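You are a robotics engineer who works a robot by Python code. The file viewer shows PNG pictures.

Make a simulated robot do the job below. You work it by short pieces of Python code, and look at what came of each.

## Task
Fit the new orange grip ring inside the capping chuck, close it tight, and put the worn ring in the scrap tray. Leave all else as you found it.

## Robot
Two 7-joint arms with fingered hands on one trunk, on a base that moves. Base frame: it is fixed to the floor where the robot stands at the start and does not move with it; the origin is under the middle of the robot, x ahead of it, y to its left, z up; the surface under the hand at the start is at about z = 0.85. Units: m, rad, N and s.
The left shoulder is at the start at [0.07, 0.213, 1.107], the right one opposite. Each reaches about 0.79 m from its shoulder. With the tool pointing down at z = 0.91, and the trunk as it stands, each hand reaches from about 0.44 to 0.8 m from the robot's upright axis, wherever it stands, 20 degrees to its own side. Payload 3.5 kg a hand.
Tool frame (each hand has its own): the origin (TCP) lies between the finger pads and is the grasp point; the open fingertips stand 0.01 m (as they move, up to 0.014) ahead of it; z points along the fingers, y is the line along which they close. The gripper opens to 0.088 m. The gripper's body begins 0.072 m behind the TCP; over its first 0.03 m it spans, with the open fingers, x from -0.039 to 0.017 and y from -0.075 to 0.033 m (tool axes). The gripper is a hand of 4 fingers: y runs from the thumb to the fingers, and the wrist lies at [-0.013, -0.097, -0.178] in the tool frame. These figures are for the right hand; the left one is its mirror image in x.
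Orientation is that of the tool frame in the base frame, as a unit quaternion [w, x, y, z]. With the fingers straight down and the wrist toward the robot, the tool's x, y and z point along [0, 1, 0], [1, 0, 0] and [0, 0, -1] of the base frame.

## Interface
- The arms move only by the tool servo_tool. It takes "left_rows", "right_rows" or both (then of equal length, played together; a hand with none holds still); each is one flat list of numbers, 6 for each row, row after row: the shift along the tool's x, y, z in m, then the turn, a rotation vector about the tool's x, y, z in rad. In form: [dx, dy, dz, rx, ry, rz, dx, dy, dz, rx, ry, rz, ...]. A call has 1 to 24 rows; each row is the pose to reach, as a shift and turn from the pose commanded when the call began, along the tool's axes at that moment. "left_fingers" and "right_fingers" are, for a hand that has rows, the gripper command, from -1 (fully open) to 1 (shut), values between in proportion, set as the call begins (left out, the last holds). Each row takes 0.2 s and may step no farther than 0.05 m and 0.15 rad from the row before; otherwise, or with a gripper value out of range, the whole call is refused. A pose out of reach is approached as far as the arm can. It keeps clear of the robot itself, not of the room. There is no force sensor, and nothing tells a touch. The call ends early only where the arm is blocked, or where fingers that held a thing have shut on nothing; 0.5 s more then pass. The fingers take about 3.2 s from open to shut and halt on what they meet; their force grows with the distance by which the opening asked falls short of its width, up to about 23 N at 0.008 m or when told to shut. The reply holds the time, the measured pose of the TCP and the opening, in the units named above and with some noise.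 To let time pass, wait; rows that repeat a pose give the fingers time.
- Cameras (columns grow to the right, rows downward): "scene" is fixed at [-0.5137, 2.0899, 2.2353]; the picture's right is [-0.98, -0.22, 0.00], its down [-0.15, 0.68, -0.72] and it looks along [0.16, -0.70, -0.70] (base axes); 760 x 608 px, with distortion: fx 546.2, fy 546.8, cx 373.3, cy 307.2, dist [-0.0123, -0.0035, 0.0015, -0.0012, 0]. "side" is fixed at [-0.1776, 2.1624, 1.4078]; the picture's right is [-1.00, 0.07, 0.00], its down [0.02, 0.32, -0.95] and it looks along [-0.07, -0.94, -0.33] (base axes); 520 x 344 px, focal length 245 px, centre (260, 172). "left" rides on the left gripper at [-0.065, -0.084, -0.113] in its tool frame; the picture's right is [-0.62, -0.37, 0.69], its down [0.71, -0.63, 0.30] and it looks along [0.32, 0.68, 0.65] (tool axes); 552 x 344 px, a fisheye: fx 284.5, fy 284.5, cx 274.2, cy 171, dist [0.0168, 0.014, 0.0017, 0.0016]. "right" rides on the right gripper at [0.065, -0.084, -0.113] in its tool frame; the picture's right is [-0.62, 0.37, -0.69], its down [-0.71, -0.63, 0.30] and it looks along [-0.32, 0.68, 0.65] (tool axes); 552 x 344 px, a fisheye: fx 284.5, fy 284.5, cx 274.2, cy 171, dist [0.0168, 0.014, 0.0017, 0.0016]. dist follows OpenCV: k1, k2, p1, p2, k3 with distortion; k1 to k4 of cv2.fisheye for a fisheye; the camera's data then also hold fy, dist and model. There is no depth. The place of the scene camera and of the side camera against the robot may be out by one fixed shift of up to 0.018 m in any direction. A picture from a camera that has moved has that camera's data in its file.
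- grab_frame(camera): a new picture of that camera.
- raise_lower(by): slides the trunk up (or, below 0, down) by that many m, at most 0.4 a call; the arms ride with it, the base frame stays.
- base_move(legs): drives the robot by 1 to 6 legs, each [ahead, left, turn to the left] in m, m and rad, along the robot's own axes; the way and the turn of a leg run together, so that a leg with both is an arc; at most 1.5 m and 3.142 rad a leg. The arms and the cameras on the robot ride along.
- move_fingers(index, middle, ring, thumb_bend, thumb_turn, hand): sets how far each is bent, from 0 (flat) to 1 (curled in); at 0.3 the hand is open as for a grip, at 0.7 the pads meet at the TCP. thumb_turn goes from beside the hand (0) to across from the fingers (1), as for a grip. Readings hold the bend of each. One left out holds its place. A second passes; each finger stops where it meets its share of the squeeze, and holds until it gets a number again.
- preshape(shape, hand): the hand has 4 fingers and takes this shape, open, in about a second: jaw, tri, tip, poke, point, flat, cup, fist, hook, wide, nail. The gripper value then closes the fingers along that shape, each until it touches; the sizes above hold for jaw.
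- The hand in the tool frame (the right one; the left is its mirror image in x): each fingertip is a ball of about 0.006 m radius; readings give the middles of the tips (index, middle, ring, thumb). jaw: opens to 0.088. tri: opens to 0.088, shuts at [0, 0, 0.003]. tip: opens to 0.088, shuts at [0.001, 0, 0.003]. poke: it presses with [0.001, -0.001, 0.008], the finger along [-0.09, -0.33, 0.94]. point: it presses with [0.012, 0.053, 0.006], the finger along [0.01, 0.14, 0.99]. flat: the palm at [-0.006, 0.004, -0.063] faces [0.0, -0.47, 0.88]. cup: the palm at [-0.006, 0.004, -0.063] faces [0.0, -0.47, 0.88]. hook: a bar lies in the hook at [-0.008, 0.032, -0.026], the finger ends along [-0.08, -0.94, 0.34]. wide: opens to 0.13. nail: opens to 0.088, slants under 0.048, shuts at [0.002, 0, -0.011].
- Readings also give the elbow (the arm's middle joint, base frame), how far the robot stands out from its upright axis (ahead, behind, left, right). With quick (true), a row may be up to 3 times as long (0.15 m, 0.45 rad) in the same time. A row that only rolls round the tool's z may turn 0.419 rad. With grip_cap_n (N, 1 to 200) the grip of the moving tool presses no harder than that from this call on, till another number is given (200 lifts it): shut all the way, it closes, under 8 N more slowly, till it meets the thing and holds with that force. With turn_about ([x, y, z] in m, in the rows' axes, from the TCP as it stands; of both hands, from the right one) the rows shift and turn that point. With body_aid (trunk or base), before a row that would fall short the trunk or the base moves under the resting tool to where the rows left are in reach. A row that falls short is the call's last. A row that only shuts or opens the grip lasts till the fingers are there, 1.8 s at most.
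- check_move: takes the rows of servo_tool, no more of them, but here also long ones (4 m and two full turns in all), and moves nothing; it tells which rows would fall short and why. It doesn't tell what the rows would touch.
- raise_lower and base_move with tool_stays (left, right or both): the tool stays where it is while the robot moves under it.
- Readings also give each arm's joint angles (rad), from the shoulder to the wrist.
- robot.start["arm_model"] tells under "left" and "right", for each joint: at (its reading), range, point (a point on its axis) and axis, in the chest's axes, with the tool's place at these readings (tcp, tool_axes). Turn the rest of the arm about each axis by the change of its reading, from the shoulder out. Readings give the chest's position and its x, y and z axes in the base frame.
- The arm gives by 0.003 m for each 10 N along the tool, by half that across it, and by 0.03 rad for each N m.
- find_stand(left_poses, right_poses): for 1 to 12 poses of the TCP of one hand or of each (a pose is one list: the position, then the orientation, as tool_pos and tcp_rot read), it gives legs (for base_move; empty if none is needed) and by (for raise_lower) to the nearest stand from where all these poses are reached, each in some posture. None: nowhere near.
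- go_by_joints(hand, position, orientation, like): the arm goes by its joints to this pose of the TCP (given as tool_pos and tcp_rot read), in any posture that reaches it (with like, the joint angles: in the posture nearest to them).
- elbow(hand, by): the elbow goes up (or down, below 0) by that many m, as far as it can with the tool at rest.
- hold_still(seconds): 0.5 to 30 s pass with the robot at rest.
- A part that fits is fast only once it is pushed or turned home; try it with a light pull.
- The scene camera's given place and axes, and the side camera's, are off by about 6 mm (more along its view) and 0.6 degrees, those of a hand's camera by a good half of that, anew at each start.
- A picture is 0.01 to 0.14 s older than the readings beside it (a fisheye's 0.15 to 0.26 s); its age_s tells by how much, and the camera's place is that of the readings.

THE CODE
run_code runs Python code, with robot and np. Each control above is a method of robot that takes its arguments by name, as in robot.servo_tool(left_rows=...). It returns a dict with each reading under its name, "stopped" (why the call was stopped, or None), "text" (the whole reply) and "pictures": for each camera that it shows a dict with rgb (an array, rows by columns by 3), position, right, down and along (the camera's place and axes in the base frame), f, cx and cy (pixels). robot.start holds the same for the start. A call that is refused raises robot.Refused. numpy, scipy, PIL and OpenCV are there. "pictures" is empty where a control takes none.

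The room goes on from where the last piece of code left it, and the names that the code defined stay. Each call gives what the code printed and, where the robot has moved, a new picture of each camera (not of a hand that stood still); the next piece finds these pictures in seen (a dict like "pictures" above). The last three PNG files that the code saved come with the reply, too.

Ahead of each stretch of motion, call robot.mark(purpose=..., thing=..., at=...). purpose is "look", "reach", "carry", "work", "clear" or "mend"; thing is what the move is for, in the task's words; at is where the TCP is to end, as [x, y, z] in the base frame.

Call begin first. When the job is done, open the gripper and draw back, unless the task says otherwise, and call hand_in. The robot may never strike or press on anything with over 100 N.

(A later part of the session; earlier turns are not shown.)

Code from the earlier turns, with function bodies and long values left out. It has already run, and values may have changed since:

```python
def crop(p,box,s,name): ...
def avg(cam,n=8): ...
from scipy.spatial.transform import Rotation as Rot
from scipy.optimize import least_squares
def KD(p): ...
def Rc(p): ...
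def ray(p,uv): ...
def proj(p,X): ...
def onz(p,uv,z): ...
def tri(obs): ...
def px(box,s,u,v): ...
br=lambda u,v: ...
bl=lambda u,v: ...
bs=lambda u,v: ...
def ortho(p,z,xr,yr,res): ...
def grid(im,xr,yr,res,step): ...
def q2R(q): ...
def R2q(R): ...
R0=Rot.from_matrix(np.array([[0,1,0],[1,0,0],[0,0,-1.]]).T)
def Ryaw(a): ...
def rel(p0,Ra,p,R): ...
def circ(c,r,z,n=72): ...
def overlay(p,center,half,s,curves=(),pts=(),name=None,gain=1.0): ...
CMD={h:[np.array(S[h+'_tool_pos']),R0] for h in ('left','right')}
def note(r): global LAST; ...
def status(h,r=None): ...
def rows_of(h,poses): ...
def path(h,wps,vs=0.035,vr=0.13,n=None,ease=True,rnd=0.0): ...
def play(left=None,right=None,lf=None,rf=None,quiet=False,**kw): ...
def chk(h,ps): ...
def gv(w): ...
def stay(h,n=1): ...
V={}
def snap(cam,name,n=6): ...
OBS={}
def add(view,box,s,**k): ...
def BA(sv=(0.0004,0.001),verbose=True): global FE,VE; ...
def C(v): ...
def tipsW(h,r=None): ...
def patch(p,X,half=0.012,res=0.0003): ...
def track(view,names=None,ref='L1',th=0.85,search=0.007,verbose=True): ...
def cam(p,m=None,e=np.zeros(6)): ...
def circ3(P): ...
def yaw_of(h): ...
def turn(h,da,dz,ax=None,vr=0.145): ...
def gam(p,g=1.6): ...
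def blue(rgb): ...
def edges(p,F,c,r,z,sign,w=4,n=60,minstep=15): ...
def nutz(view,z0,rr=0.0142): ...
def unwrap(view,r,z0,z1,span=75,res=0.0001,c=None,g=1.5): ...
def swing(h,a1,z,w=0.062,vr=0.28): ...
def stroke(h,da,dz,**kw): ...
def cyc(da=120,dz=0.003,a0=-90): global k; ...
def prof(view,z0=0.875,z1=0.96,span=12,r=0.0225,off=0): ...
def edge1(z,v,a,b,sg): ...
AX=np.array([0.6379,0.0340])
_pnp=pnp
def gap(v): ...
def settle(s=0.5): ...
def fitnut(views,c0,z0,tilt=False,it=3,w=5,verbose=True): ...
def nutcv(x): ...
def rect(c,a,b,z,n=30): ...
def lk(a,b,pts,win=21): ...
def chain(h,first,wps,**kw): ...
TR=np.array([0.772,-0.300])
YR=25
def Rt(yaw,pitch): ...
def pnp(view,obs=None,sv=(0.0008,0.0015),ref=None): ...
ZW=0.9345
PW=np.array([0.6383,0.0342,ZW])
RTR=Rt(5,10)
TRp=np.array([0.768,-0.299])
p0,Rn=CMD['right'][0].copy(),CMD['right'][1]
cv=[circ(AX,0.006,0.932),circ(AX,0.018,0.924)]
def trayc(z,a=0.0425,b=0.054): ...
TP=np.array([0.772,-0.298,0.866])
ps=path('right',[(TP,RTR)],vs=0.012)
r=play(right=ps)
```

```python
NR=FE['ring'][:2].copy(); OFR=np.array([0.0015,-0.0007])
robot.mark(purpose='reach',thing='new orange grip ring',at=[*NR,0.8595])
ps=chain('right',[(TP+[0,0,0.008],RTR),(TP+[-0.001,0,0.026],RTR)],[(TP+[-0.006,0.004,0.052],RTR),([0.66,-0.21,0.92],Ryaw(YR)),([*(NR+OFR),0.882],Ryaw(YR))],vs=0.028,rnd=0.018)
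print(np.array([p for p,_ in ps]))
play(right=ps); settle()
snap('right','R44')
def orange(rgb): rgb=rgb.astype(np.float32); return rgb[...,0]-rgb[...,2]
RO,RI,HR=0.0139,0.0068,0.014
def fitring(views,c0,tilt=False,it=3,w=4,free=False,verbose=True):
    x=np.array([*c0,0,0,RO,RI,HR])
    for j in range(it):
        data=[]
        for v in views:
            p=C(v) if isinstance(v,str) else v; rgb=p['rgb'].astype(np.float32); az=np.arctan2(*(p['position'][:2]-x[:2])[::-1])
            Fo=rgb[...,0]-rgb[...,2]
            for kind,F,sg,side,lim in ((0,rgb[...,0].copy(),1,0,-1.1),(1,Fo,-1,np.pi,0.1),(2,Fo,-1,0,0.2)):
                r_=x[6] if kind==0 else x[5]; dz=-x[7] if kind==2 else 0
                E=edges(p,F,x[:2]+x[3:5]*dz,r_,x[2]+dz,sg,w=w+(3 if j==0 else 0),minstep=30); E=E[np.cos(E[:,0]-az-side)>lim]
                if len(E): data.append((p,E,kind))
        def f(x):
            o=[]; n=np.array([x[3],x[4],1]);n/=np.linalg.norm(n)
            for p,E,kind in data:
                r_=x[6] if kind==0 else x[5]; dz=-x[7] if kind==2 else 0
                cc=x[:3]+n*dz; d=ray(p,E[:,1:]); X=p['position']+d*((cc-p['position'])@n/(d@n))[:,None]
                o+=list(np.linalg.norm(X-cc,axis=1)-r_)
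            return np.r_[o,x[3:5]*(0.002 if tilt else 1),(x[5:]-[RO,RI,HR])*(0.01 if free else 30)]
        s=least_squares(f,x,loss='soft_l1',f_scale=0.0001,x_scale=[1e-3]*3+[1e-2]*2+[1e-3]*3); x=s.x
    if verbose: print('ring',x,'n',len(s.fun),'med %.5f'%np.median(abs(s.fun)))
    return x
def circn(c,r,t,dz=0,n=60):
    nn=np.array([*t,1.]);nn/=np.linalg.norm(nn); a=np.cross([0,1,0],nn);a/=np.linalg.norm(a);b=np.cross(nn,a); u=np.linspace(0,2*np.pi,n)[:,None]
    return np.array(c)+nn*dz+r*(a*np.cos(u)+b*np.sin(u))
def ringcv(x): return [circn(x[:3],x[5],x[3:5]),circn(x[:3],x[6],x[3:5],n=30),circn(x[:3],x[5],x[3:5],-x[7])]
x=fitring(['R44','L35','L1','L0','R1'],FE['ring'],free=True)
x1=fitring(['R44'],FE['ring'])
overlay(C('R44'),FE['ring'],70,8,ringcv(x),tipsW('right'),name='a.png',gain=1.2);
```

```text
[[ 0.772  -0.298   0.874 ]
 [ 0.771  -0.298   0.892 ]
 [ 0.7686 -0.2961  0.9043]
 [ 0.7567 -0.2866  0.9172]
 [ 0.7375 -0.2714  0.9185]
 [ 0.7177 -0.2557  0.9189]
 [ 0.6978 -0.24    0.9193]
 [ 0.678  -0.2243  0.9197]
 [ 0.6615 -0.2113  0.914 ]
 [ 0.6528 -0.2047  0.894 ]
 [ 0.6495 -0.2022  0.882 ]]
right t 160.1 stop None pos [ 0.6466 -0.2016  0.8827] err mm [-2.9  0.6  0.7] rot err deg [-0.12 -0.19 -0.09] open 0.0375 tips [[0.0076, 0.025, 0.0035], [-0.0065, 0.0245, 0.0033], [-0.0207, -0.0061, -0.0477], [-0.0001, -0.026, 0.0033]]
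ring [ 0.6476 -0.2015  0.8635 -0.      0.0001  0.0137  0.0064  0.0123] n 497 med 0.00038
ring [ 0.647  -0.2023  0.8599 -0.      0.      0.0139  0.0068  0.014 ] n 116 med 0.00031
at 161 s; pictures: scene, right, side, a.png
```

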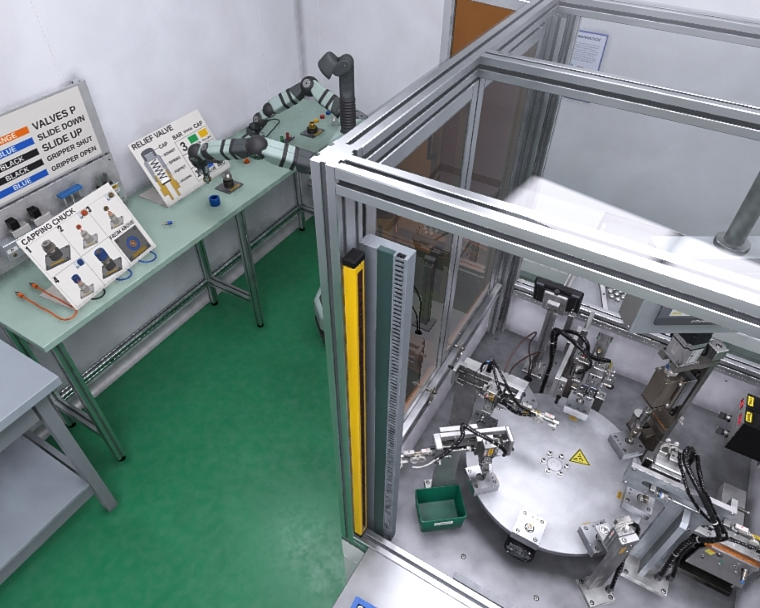

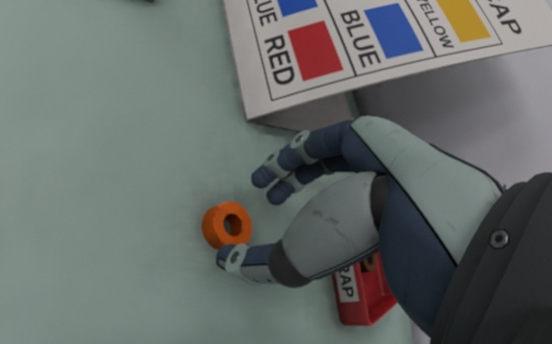

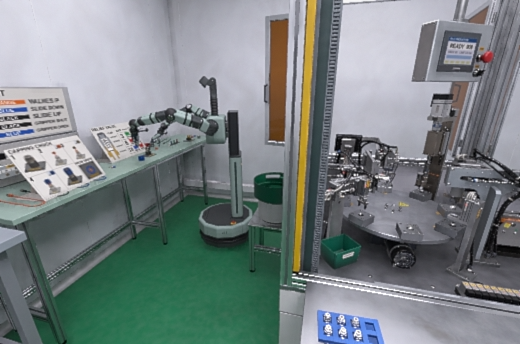

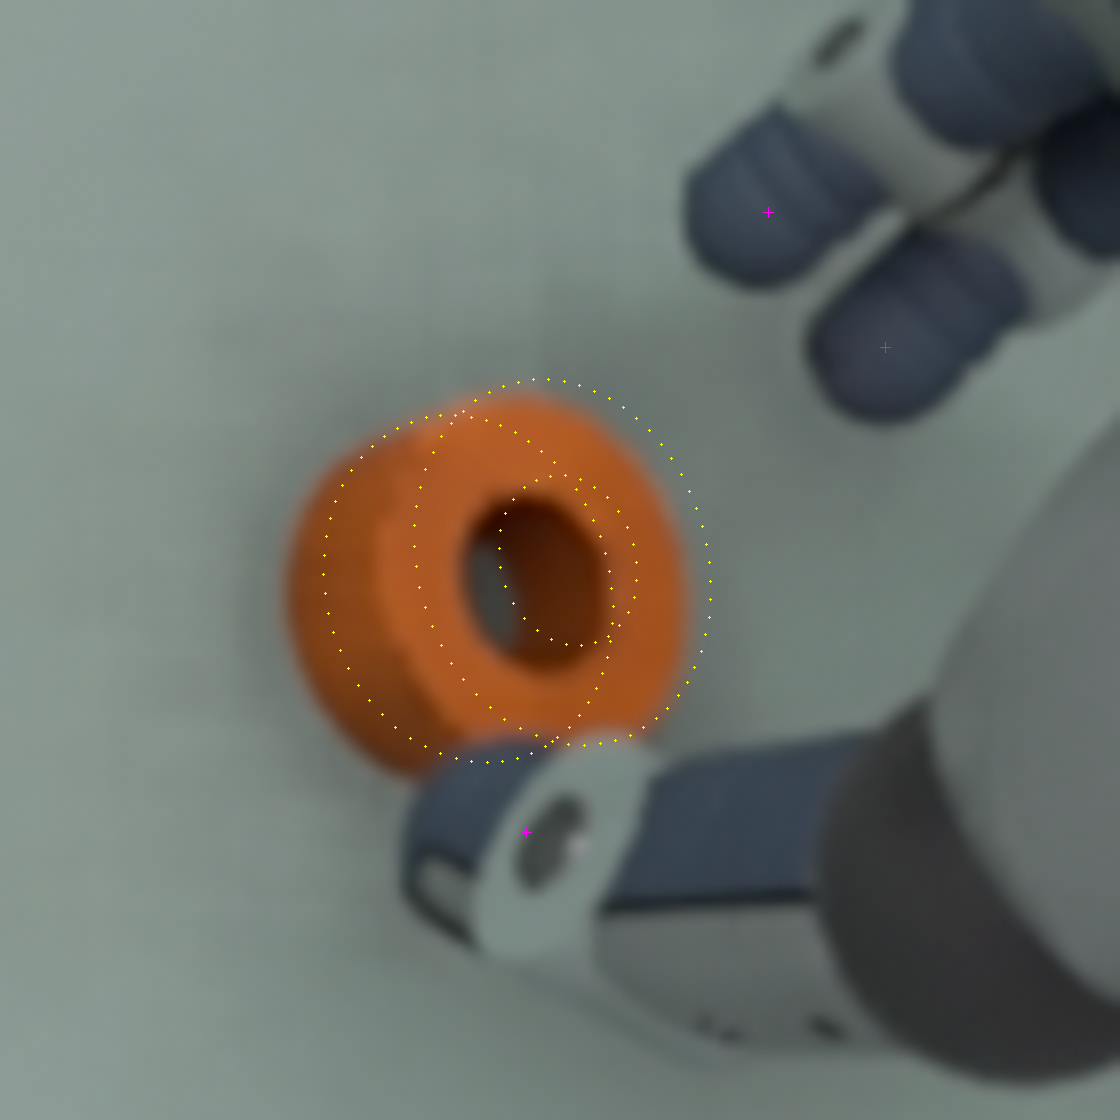

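```python
PN=CMD['right'][0]+[-0.0003,-0.0007,-0.0238]
robot.mark(purpose='reach',thing='new orange grip ring',at=PN.tolist())
play(right=path('right',[(PN,Ryaw(YR))],vs=0.009),rf=gv(0.042))
snap('right','R45'); x=fitring(['R45'],x1[:3]); 
def intool(v,X): 
    e=VE.get(v,np.zeros(6)); return (Rot.from_rotvec(e[3:])*V[v]['tR']).inv().apply(np.array(X)-V[v]['tp']-e[:3])
print(intool('R45',x[:3]))
d=intool('R45',x[:3])
if np.hypot(*d[:2])<0.003 and -0.006<d[2]<0.0:
    play(right=stay('right'),rf=1,grip_cap_n=14); print(circ3(tipsW('right')[[0,1,3]]))
    snap('right','R46'); x=fitring(['R46'],x[:3]); print(intool('R46',x[:3])); xt=fitring(['R46'],x[:3],tilt=True)
    overlay(C('R46'),x[:3],70,8,ringcv(x),tipsW('right'),name='a.png',gain=1.2);
else: overlay(C('R45'),x[:3],70,8,ringcv(x),tipsW('right'),name='a.png',gain=1.2);
```

```text
right t 161.7 stop None pos [ 0.6474 -0.2013  0.8592] err mm [-1.8  1.6  1. ] rot err deg [-0.09 -0.35 -0.09] open 0.0408 tips [[0.0079, 0.0261, 0.0041], [-0.0067, 0.0274, 0.0044], [-0.0207, -0.0061, -0.0477], [0.0008, -0.0272, 0.0034]]
ring [ 0.6481 -0.2013  0.8601 -0.      0.      0.0139  0.0068  0.014 ] n 118 med 0.00029
[-0.0003  0.0007 -0.0009]
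right t 163.4 stop None pos [ 0.646  -0.2035  0.8608] err mm [-3.2 -0.6  2.6] rot err deg [-0.03 -0.25 -0.09] open 0.0176 tips [[0.0067, 0.0137, 0.0045], [-0.0071, 0.0138, 0.0037], [-0.0213, -0.0052, -0.0501], [-0.0011, -0.0195, 0.002]]
(array([ 0.6442, -0.2047]), np.float64(0.01735317794588523))
ring [ 0.6455 -0.204   0.862  -0.      0.      0.0139  0.0068  0.014 ] n 107 med 0.00029
[-0.0002 -0.0006 -0.0012]
ring [ 0.6455 -0.2038  0.862  -0.0706  0.0248  0.0139  0.0068  0.014 ] n 107 med 0.00015
at 163 s; pictures: scene, right, side, a.png
```

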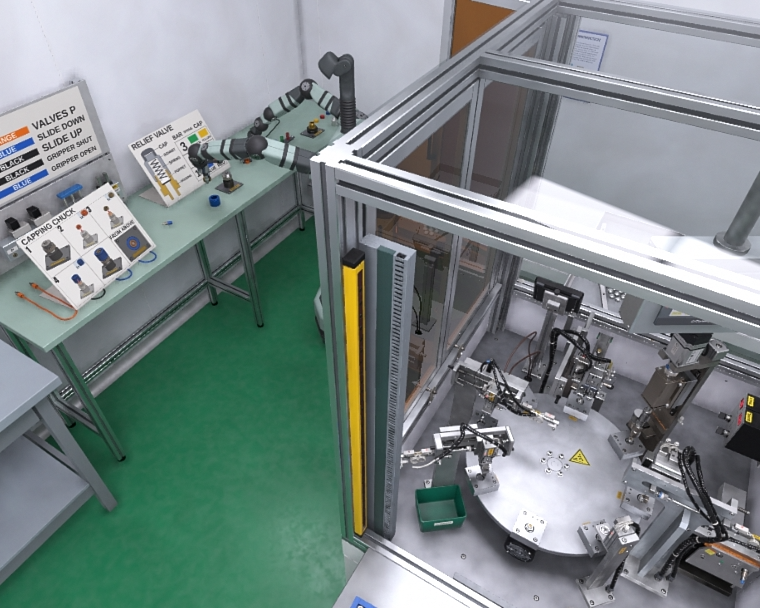

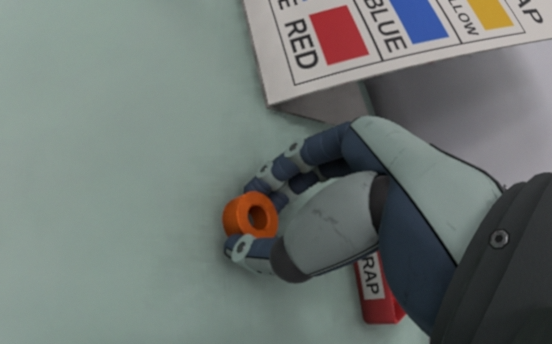

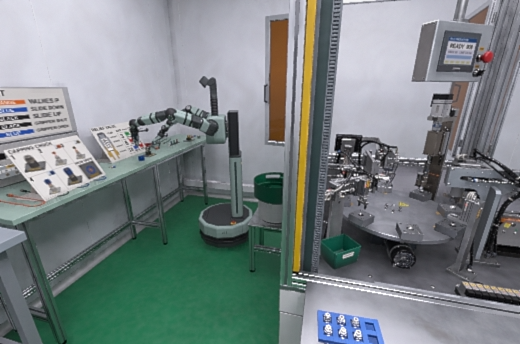

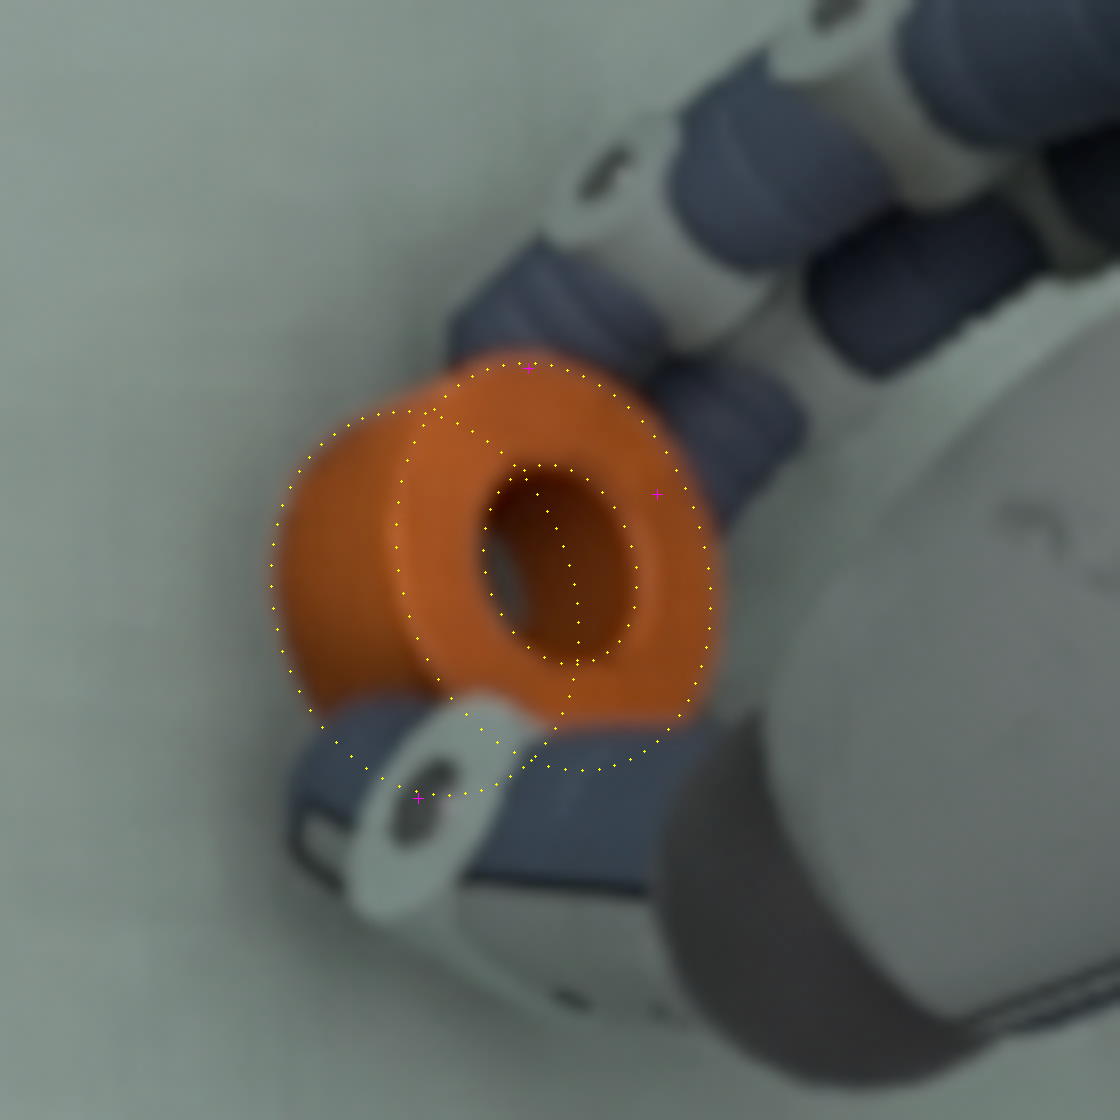

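```python
PA=np.array([0.6405,0.0345,0.949])
robot.mark(purpose='carry',thing='new orange grip ring',at=[*AX,0.934])
Rn=Ryaw(YR)
ps=chain('right',[(PN+[0,0,0.004],Rn),(PN+[0,0,0.014],Rn)],[(PN+[-0.005,0.008,0.05],Rn),([0.632,-0.09,0.972],Rn),([0.640,0.028,0.975],Rn),(PA,Rn)],vs=0.028,rnd=0.02)
print(np.array([p for p,_ in ps]))
play(right=ps); settle()
snap('left','L47');snap('right','R47'); pnp('L47');pnp('R47')
x0=V['R47']['tp']+VE['R47'][:3]+[-0.001,-0.0005,0.0025]
x=fitring(['L47','R47'],x0,free=True,tilt=True); print(intool('R47',x[:3]))
x_=fitring(['L47','R47'],x0,free=True)
cv=[circ(AX,0.006,0.931,30),circ(AX,0.018,0.9237)]
overlay(C('L47'),[*AX,0.938],45,12,cv+ringcv(x),name='a.png',gain=1.3);overlay(C('R47'),[*AX,0.932],60,9,cv+ringcv(x),name='b.png',gain=1.5);
```

```text
[[ 0.6492 -0.2029  0.8622]
 [ 0.6492 -0.2029  0.8722]
 [ 0.6474 -0.1999  0.8856]
 [ 0.6439 -0.1888  0.9089]
 [ 0.641  -0.1675  0.9249]
 [ 0.6383 -0.1438  0.9393]
 [ 0.6355 -0.1202  0.9536]
 [ 0.6332 -0.0962  0.9668]
 [ 0.6334 -0.07    0.9725]
 [ 0.6352 -0.0423  0.9732]
 [ 0.6371 -0.0146  0.9739]
 [ 0.639   0.0127  0.974 ]
 [ 0.6402  0.031   0.9624]
 [ 0.6405  0.0345  0.949 ]]
right t 166.8 stop None pos [0.6389 0.0368 0.9502] err mm [-1.6  2.3  1.2] rot err deg [-0.22 -0.13 -0.09] open 0.0174 tips [[0.0074, 0.0131, 0.0039], [-0.0071, 0.0138, 0.0037], [-0.021, -0.0043, -0.0543], [0.0002, -0.0196, 0.0031]]
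pnp L47 6 [ 0.   0.9 -0.1  0.3 -0.  -0.6] 4.6
pnp R47 8 [ 0.8  0.5 -0.5  1.   0.  -0.2] 22.0
ring [ 0.6365  0.0369  0.952  -0.0107  0.0203  0.0141  0.0067  0.0128] n 218 med 0.00019
[ 0.0013 -0.0026 -0.0032]
ring [ 0.6366  0.0368  0.9521 -0.      0.      0.0142  0.0067  0.0128] n 217 med 0.00021
at 167 s; pictures: scene, right, side, a.png, b.png
```

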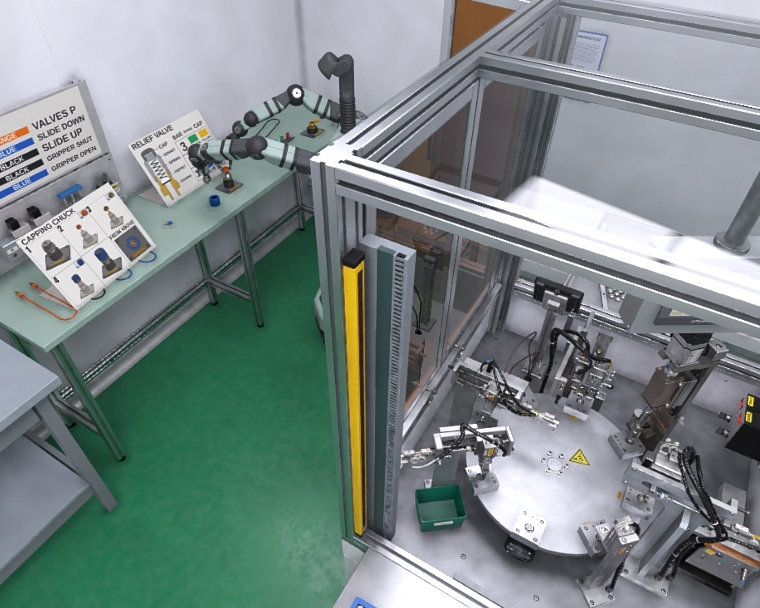

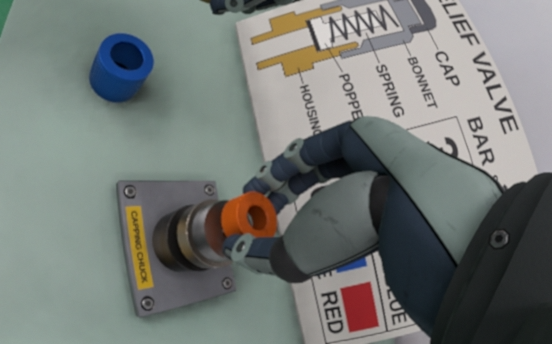

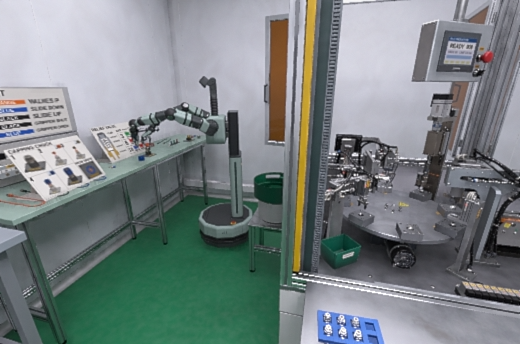

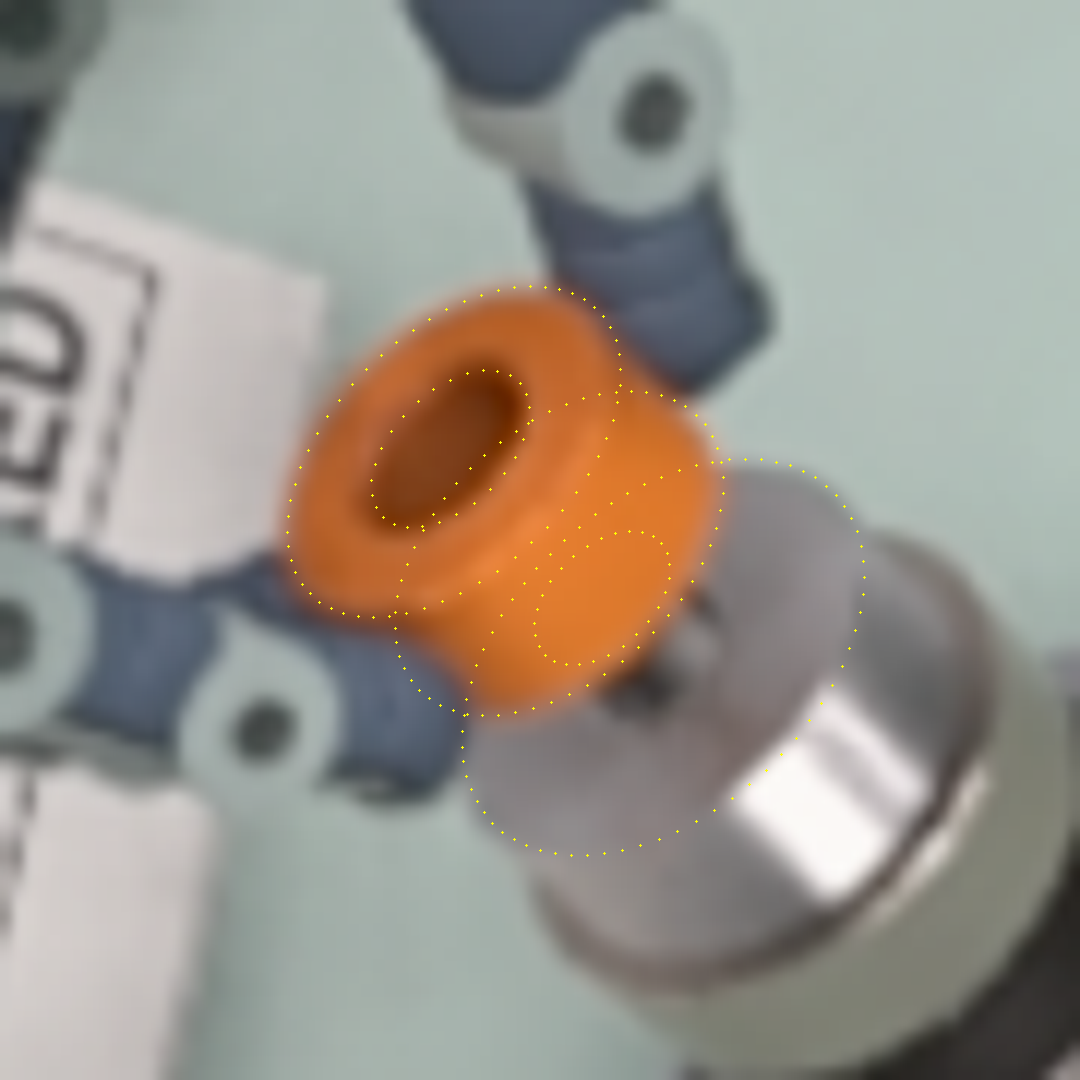

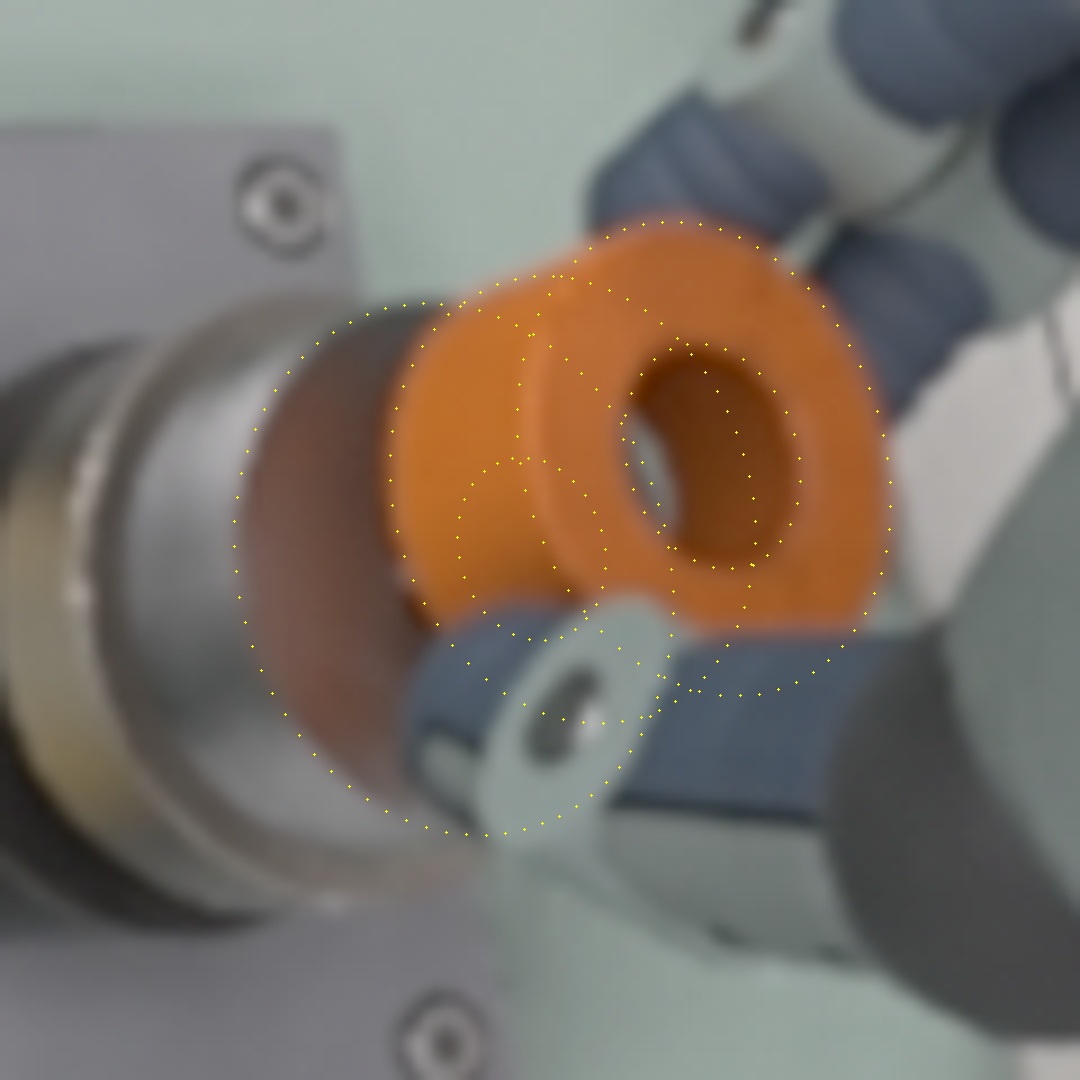

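```python
RO,RI,HR=0.0141,0.0066,0.0129
def boost(v,g=2.0):
    p=C(v); p['rgb']=p['rgb'].astype(np.float32)*g; return p
xw=[fitring([boost(a),boost(b)],[*AX,0.937],free=True) for a,b in (('L39','R39'),('L41','R41'),('L38','R38'),('L39','R40'))]
PEG=np.mean([w[:2] for w in xw],axis=0); print(PEG)
assert np.linalg.norm(PEG-AX)<0.001
PB=CMD['right'][0]+[*(PEG-x_[:2]),-0.0062]
robot.mark(purpose='carry',thing='new orange grip ring',at=[*PB[:2],0.934])
play(right=path('right',[(PB,Rn)],n=3)); settle()
snap('left','L48');snap('right','R48'); pnp('L48');pnp('R48')
x_=fitring(['L48','R48'],[*PEG,0.946],free=True); x=fitring(['L48','R48'],[*PEG,0.946],free=True,tilt=True); print(intool('R48',x_[:3]))
cv=[circ(PEG,0.006,0.931,30),circ(PEG,0.018,0.9237)]
overlay(C('L48'),[*AX,0.938],45,12,cv+ringcv(x_),name='a.png',gain=1.3);overlay(C('R48'),[*AX,0.932],60,9,cv+ringcv(x_),name='b.png',gain=1.5);
```

```text
ring [ 0.6379  0.0341  0.9373 -0.      0.      0.0139  0.0067  0.0133] n 209 med 0.00024
ring [ 0.6376  0.0337  0.9369 -0.     -0.      0.0139  0.007   0.0135] n 189 med 0.00033
ring [ 0.6349  0.0346  0.9421 -0.     -0.      0.01    0.0101  0.0208] n 209 med 0.00080
ring [ 0.638   0.0339  0.9371 -0.     -0.      0.0139  0.0068  0.0132] n 211 med 0.00027
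[0.6371 0.0341]
right t 169.0 stop None pos [0.6377 0.0322 0.9442] err mm [-3.3  0.5  1.4] rot err deg [-0.12 -0.19 -0.09] open 0.0174 tips [[0.0074, 0.0131, 0.0039], [-0.0071, 0.0138, 0.0037], [-0.021, -0.0043, -0.0543], [0.0002, -0.0196, 0.0031]]
pnp L48 6 [-0.1  0.8 -0.1  0.2  0.  -0.4] 3.5
pnp R48 7 [ 1.7  0.4 -0.9  0.3 -0.1 -0.8] 17.4
ring [ 0.637   0.0324  0.946  -0.      0.      0.0143  0.0068  0.0128] n 215 med 0.00016
ring [ 0.6369  0.0325  0.9461 -0.0084  0.0149  0.0142  0.0067  0.0129] n 216 med 0.00016
[ 0.001  -0.0022 -0.0026]
at 170 s; pictures: scene, right, side, a.png, b.png
```

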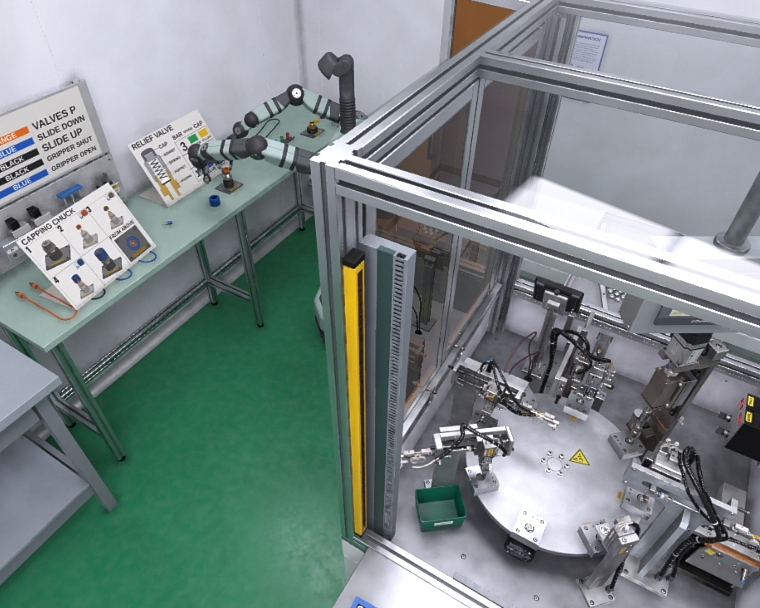

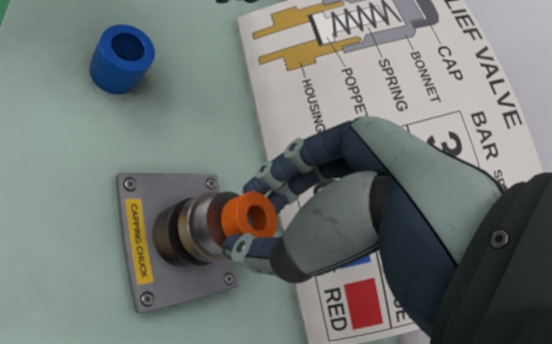

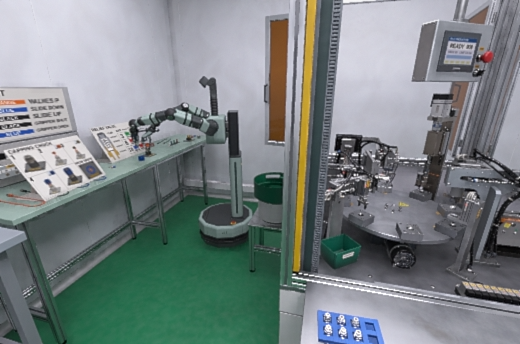

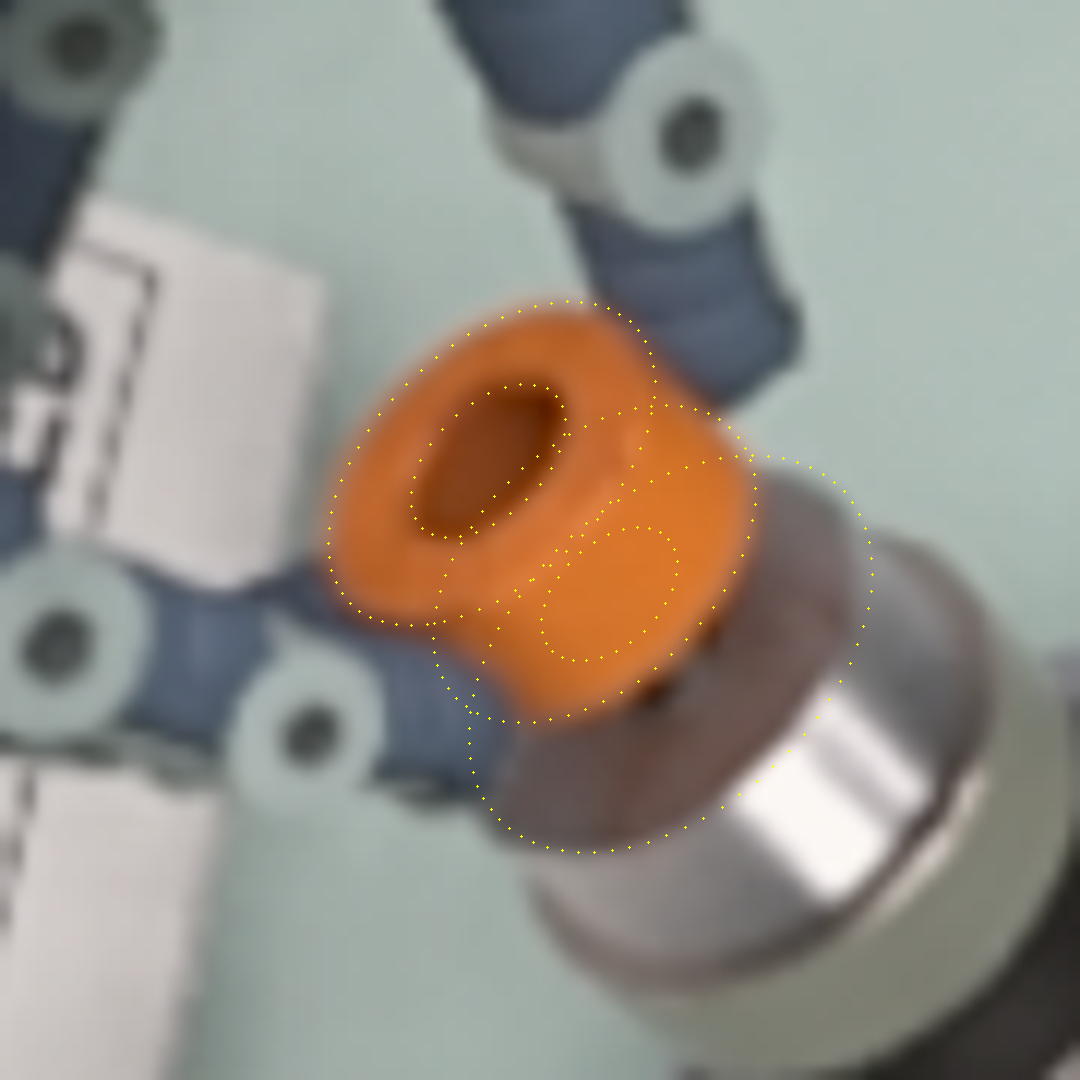

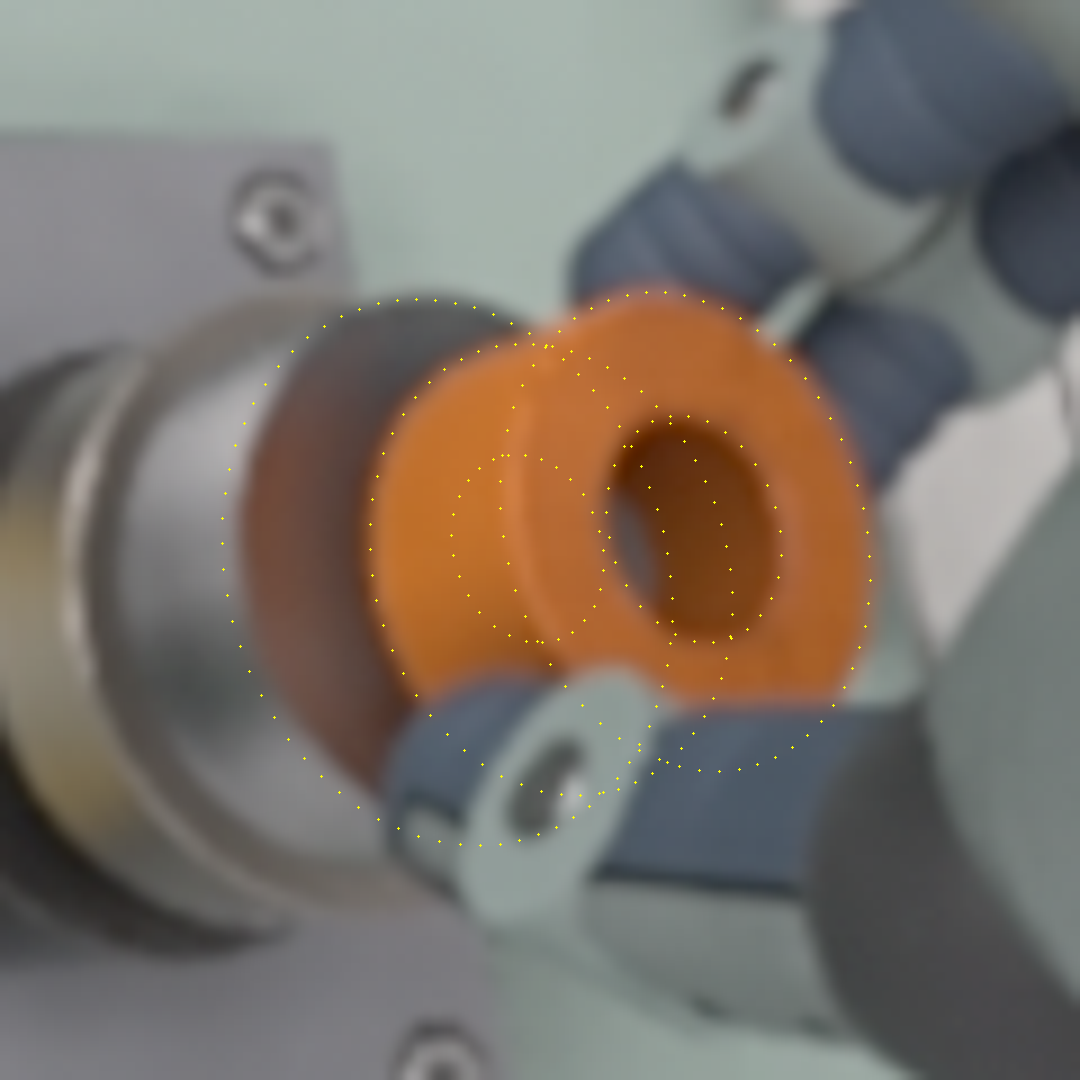

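```python
PEG=np.array([0.6379,0.0341]); k=49
def lookring(z,hold=True):
    global k
    if hold: settle()
    a,b='L%d'%k,'R%d'%k; k+=1
    snap('left',a);snap('right',b); pnp(a);pnp(b)
    x_=fitring([a,b],[*PEG,z],free=True); x=fitring([a,b],x_[:3],free=True,tilt=True); print('off mm',(x_[:2]-PEG)*1e3,'in tool',intool(b,x_[:3]))
    cv=[circ(PEG,0.018,0.9237)]
    overlay(C(a),[*AX,0.935],45,12,cv+ringcv(x_),name='a.png',gain=1.3);overlay(C(b),[*AX,0.932],60,9,cv+ringcv(x_),name='b.png',gain=1.5)
    return x_
play(right=path('right',[(CMD['right'][0]+[0.0009,0.0012,-0.0012],Rn)],n=2))
x_=lookring(0.9448)
```

```text
right t 170.0 stop None pos [0.6399 0.0337 0.943 ] err mm [-2.   0.8  1.4] rot err deg [-0.22 -0.13 -0.09] open 0.0174 tips [[0.0074, 0.0131, 0.0039], [-0.0071, 0.0138, 0.0037], [-0.021, -0.0043, -0.0543], [0.0002, -0.0196, 0.0031]]
pnp L49 6 [ 0.   0.7 -0.2  0.3 -0.  -0.4] 3.1
pnp R49 7 [-0.1 -0.1 -1.   0.2  0.1 -0.7] 14.5
ring [ 0.6377  0.0333  0.9445 -0.      0.      0.0145  0.0067  0.0124] n 213 med 0.00013
ring [ 0.6377  0.0334  0.9445 -0.0143  0.0065  0.0144  0.0066  0.0125] n 214 med 0.00014
off mm [-0.1603 -0.7562] in tool [ 0.0008 -0.002  -0.0022]
at 171 s; pictures: scene, side, a.png, b.png
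```

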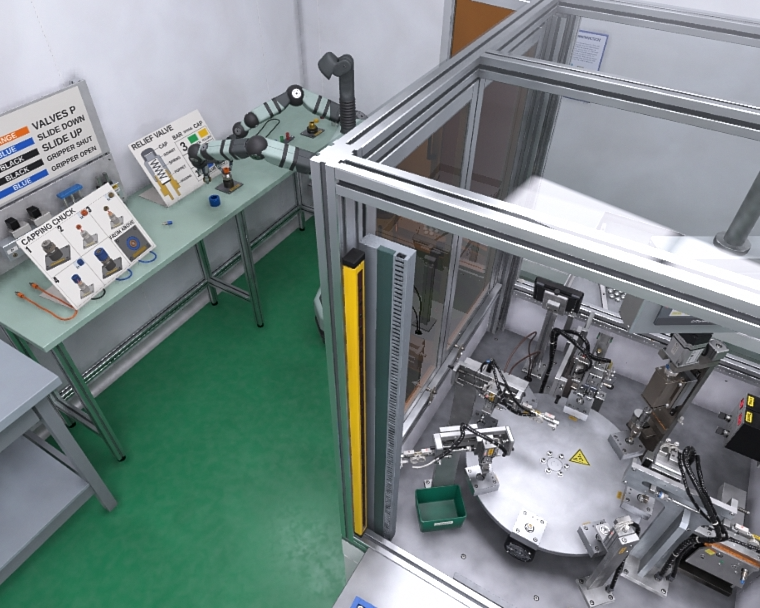

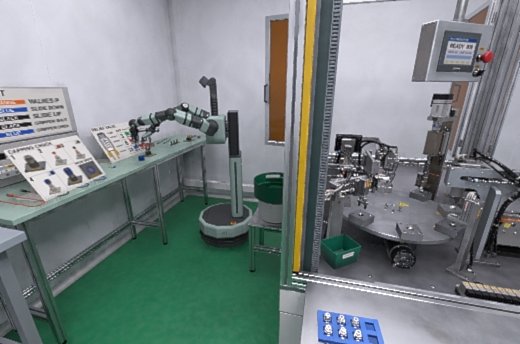

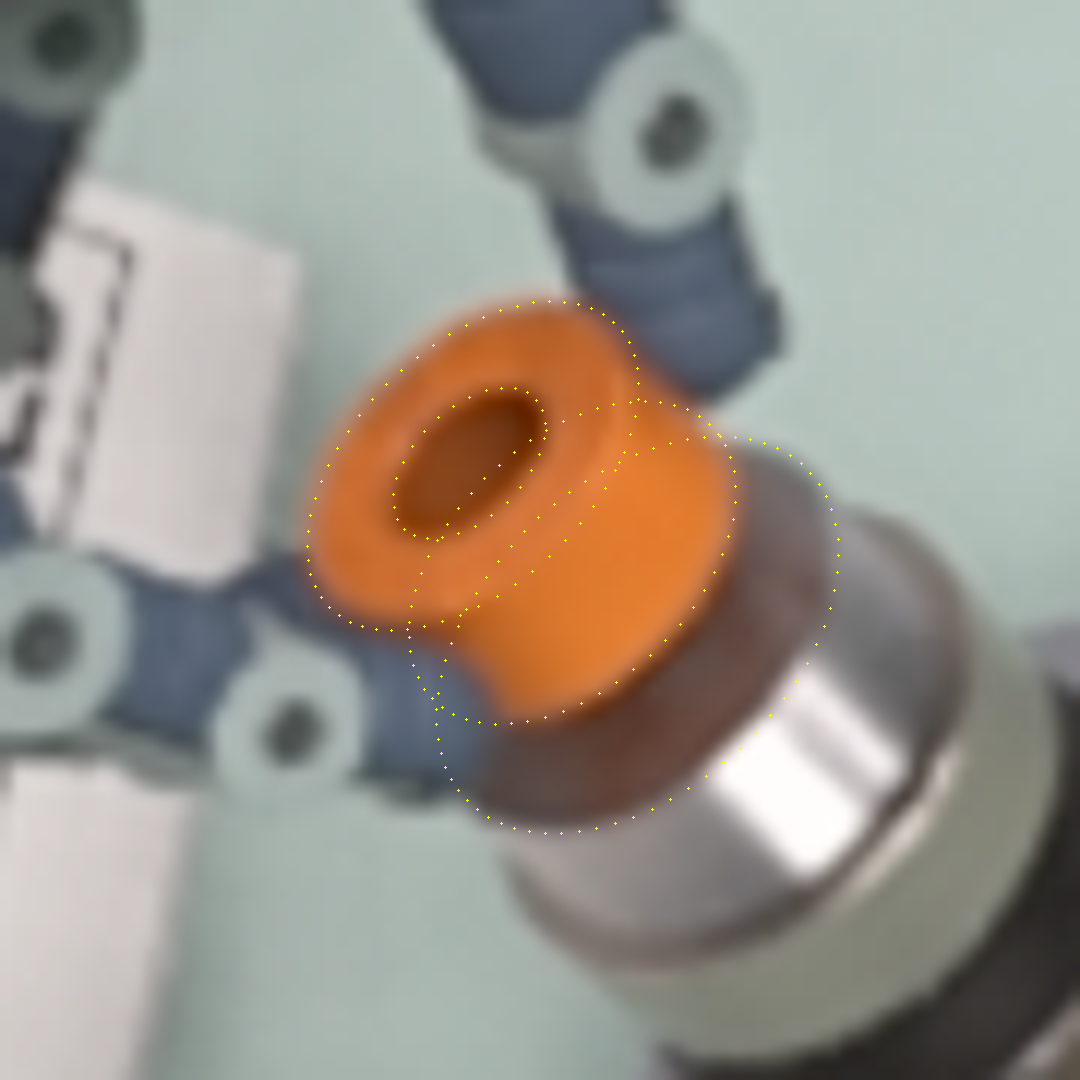

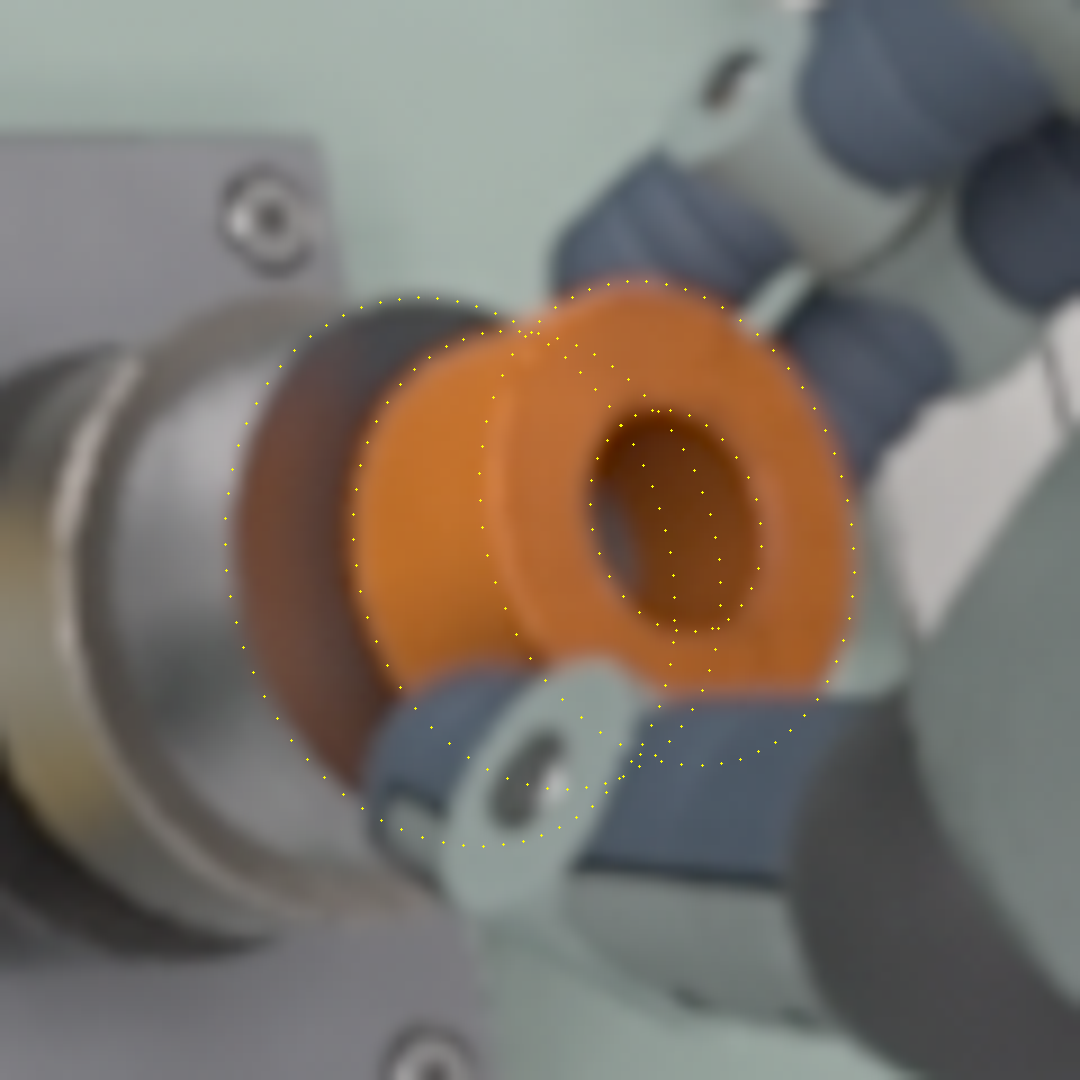

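```python
p0=CMD['right'][0]+[0.0002,0.0007,0]
robot.mark(purpose='carry',thing='new orange grip ring',at=(p0+[0,0,-0.0075]).tolist())
play(right=[(p0+[0,0,-z],Rn) for z in (0.0004,0.0014,0.0028,0.0042)])
x_=lookring(0.9405)
```

```text
right t 171.7 stop None pos [0.6381 0.0339 0.9378] err mm [-4.   0.3  0.4] rot err deg [-0.22 -0.13 -0.09] open 0.0174 tips [[0.0074, 0.0131, 0.0039], [-0.0071, 0.0138, 0.0037], [-0.021, -0.0043, -0.0543], [0.0002, -0.0196, 0.0031]]
pnp L50 6 [-0.1  0.7 -0.3  0.3  0.  -0.3] 3.2
pnp R50 7 [ 2.  -0.  -0.5  0.2 -0.1 -0.7] 16.7
ring [ 0.638   0.0338  0.9399 -0.      0.      0.0143  0.0067  0.0128] n 214 med 0.00016
ring [ 0.638   0.0339  0.9399 -0.0156  0.009   0.0142  0.0066  0.0129] n 213 med 0.00015
off mm [ 0.1421 -0.3146] in tool [ 0.0008 -0.002  -0.0024]
at 172 s; pictures: scene, right, side, a.png, b.png
```

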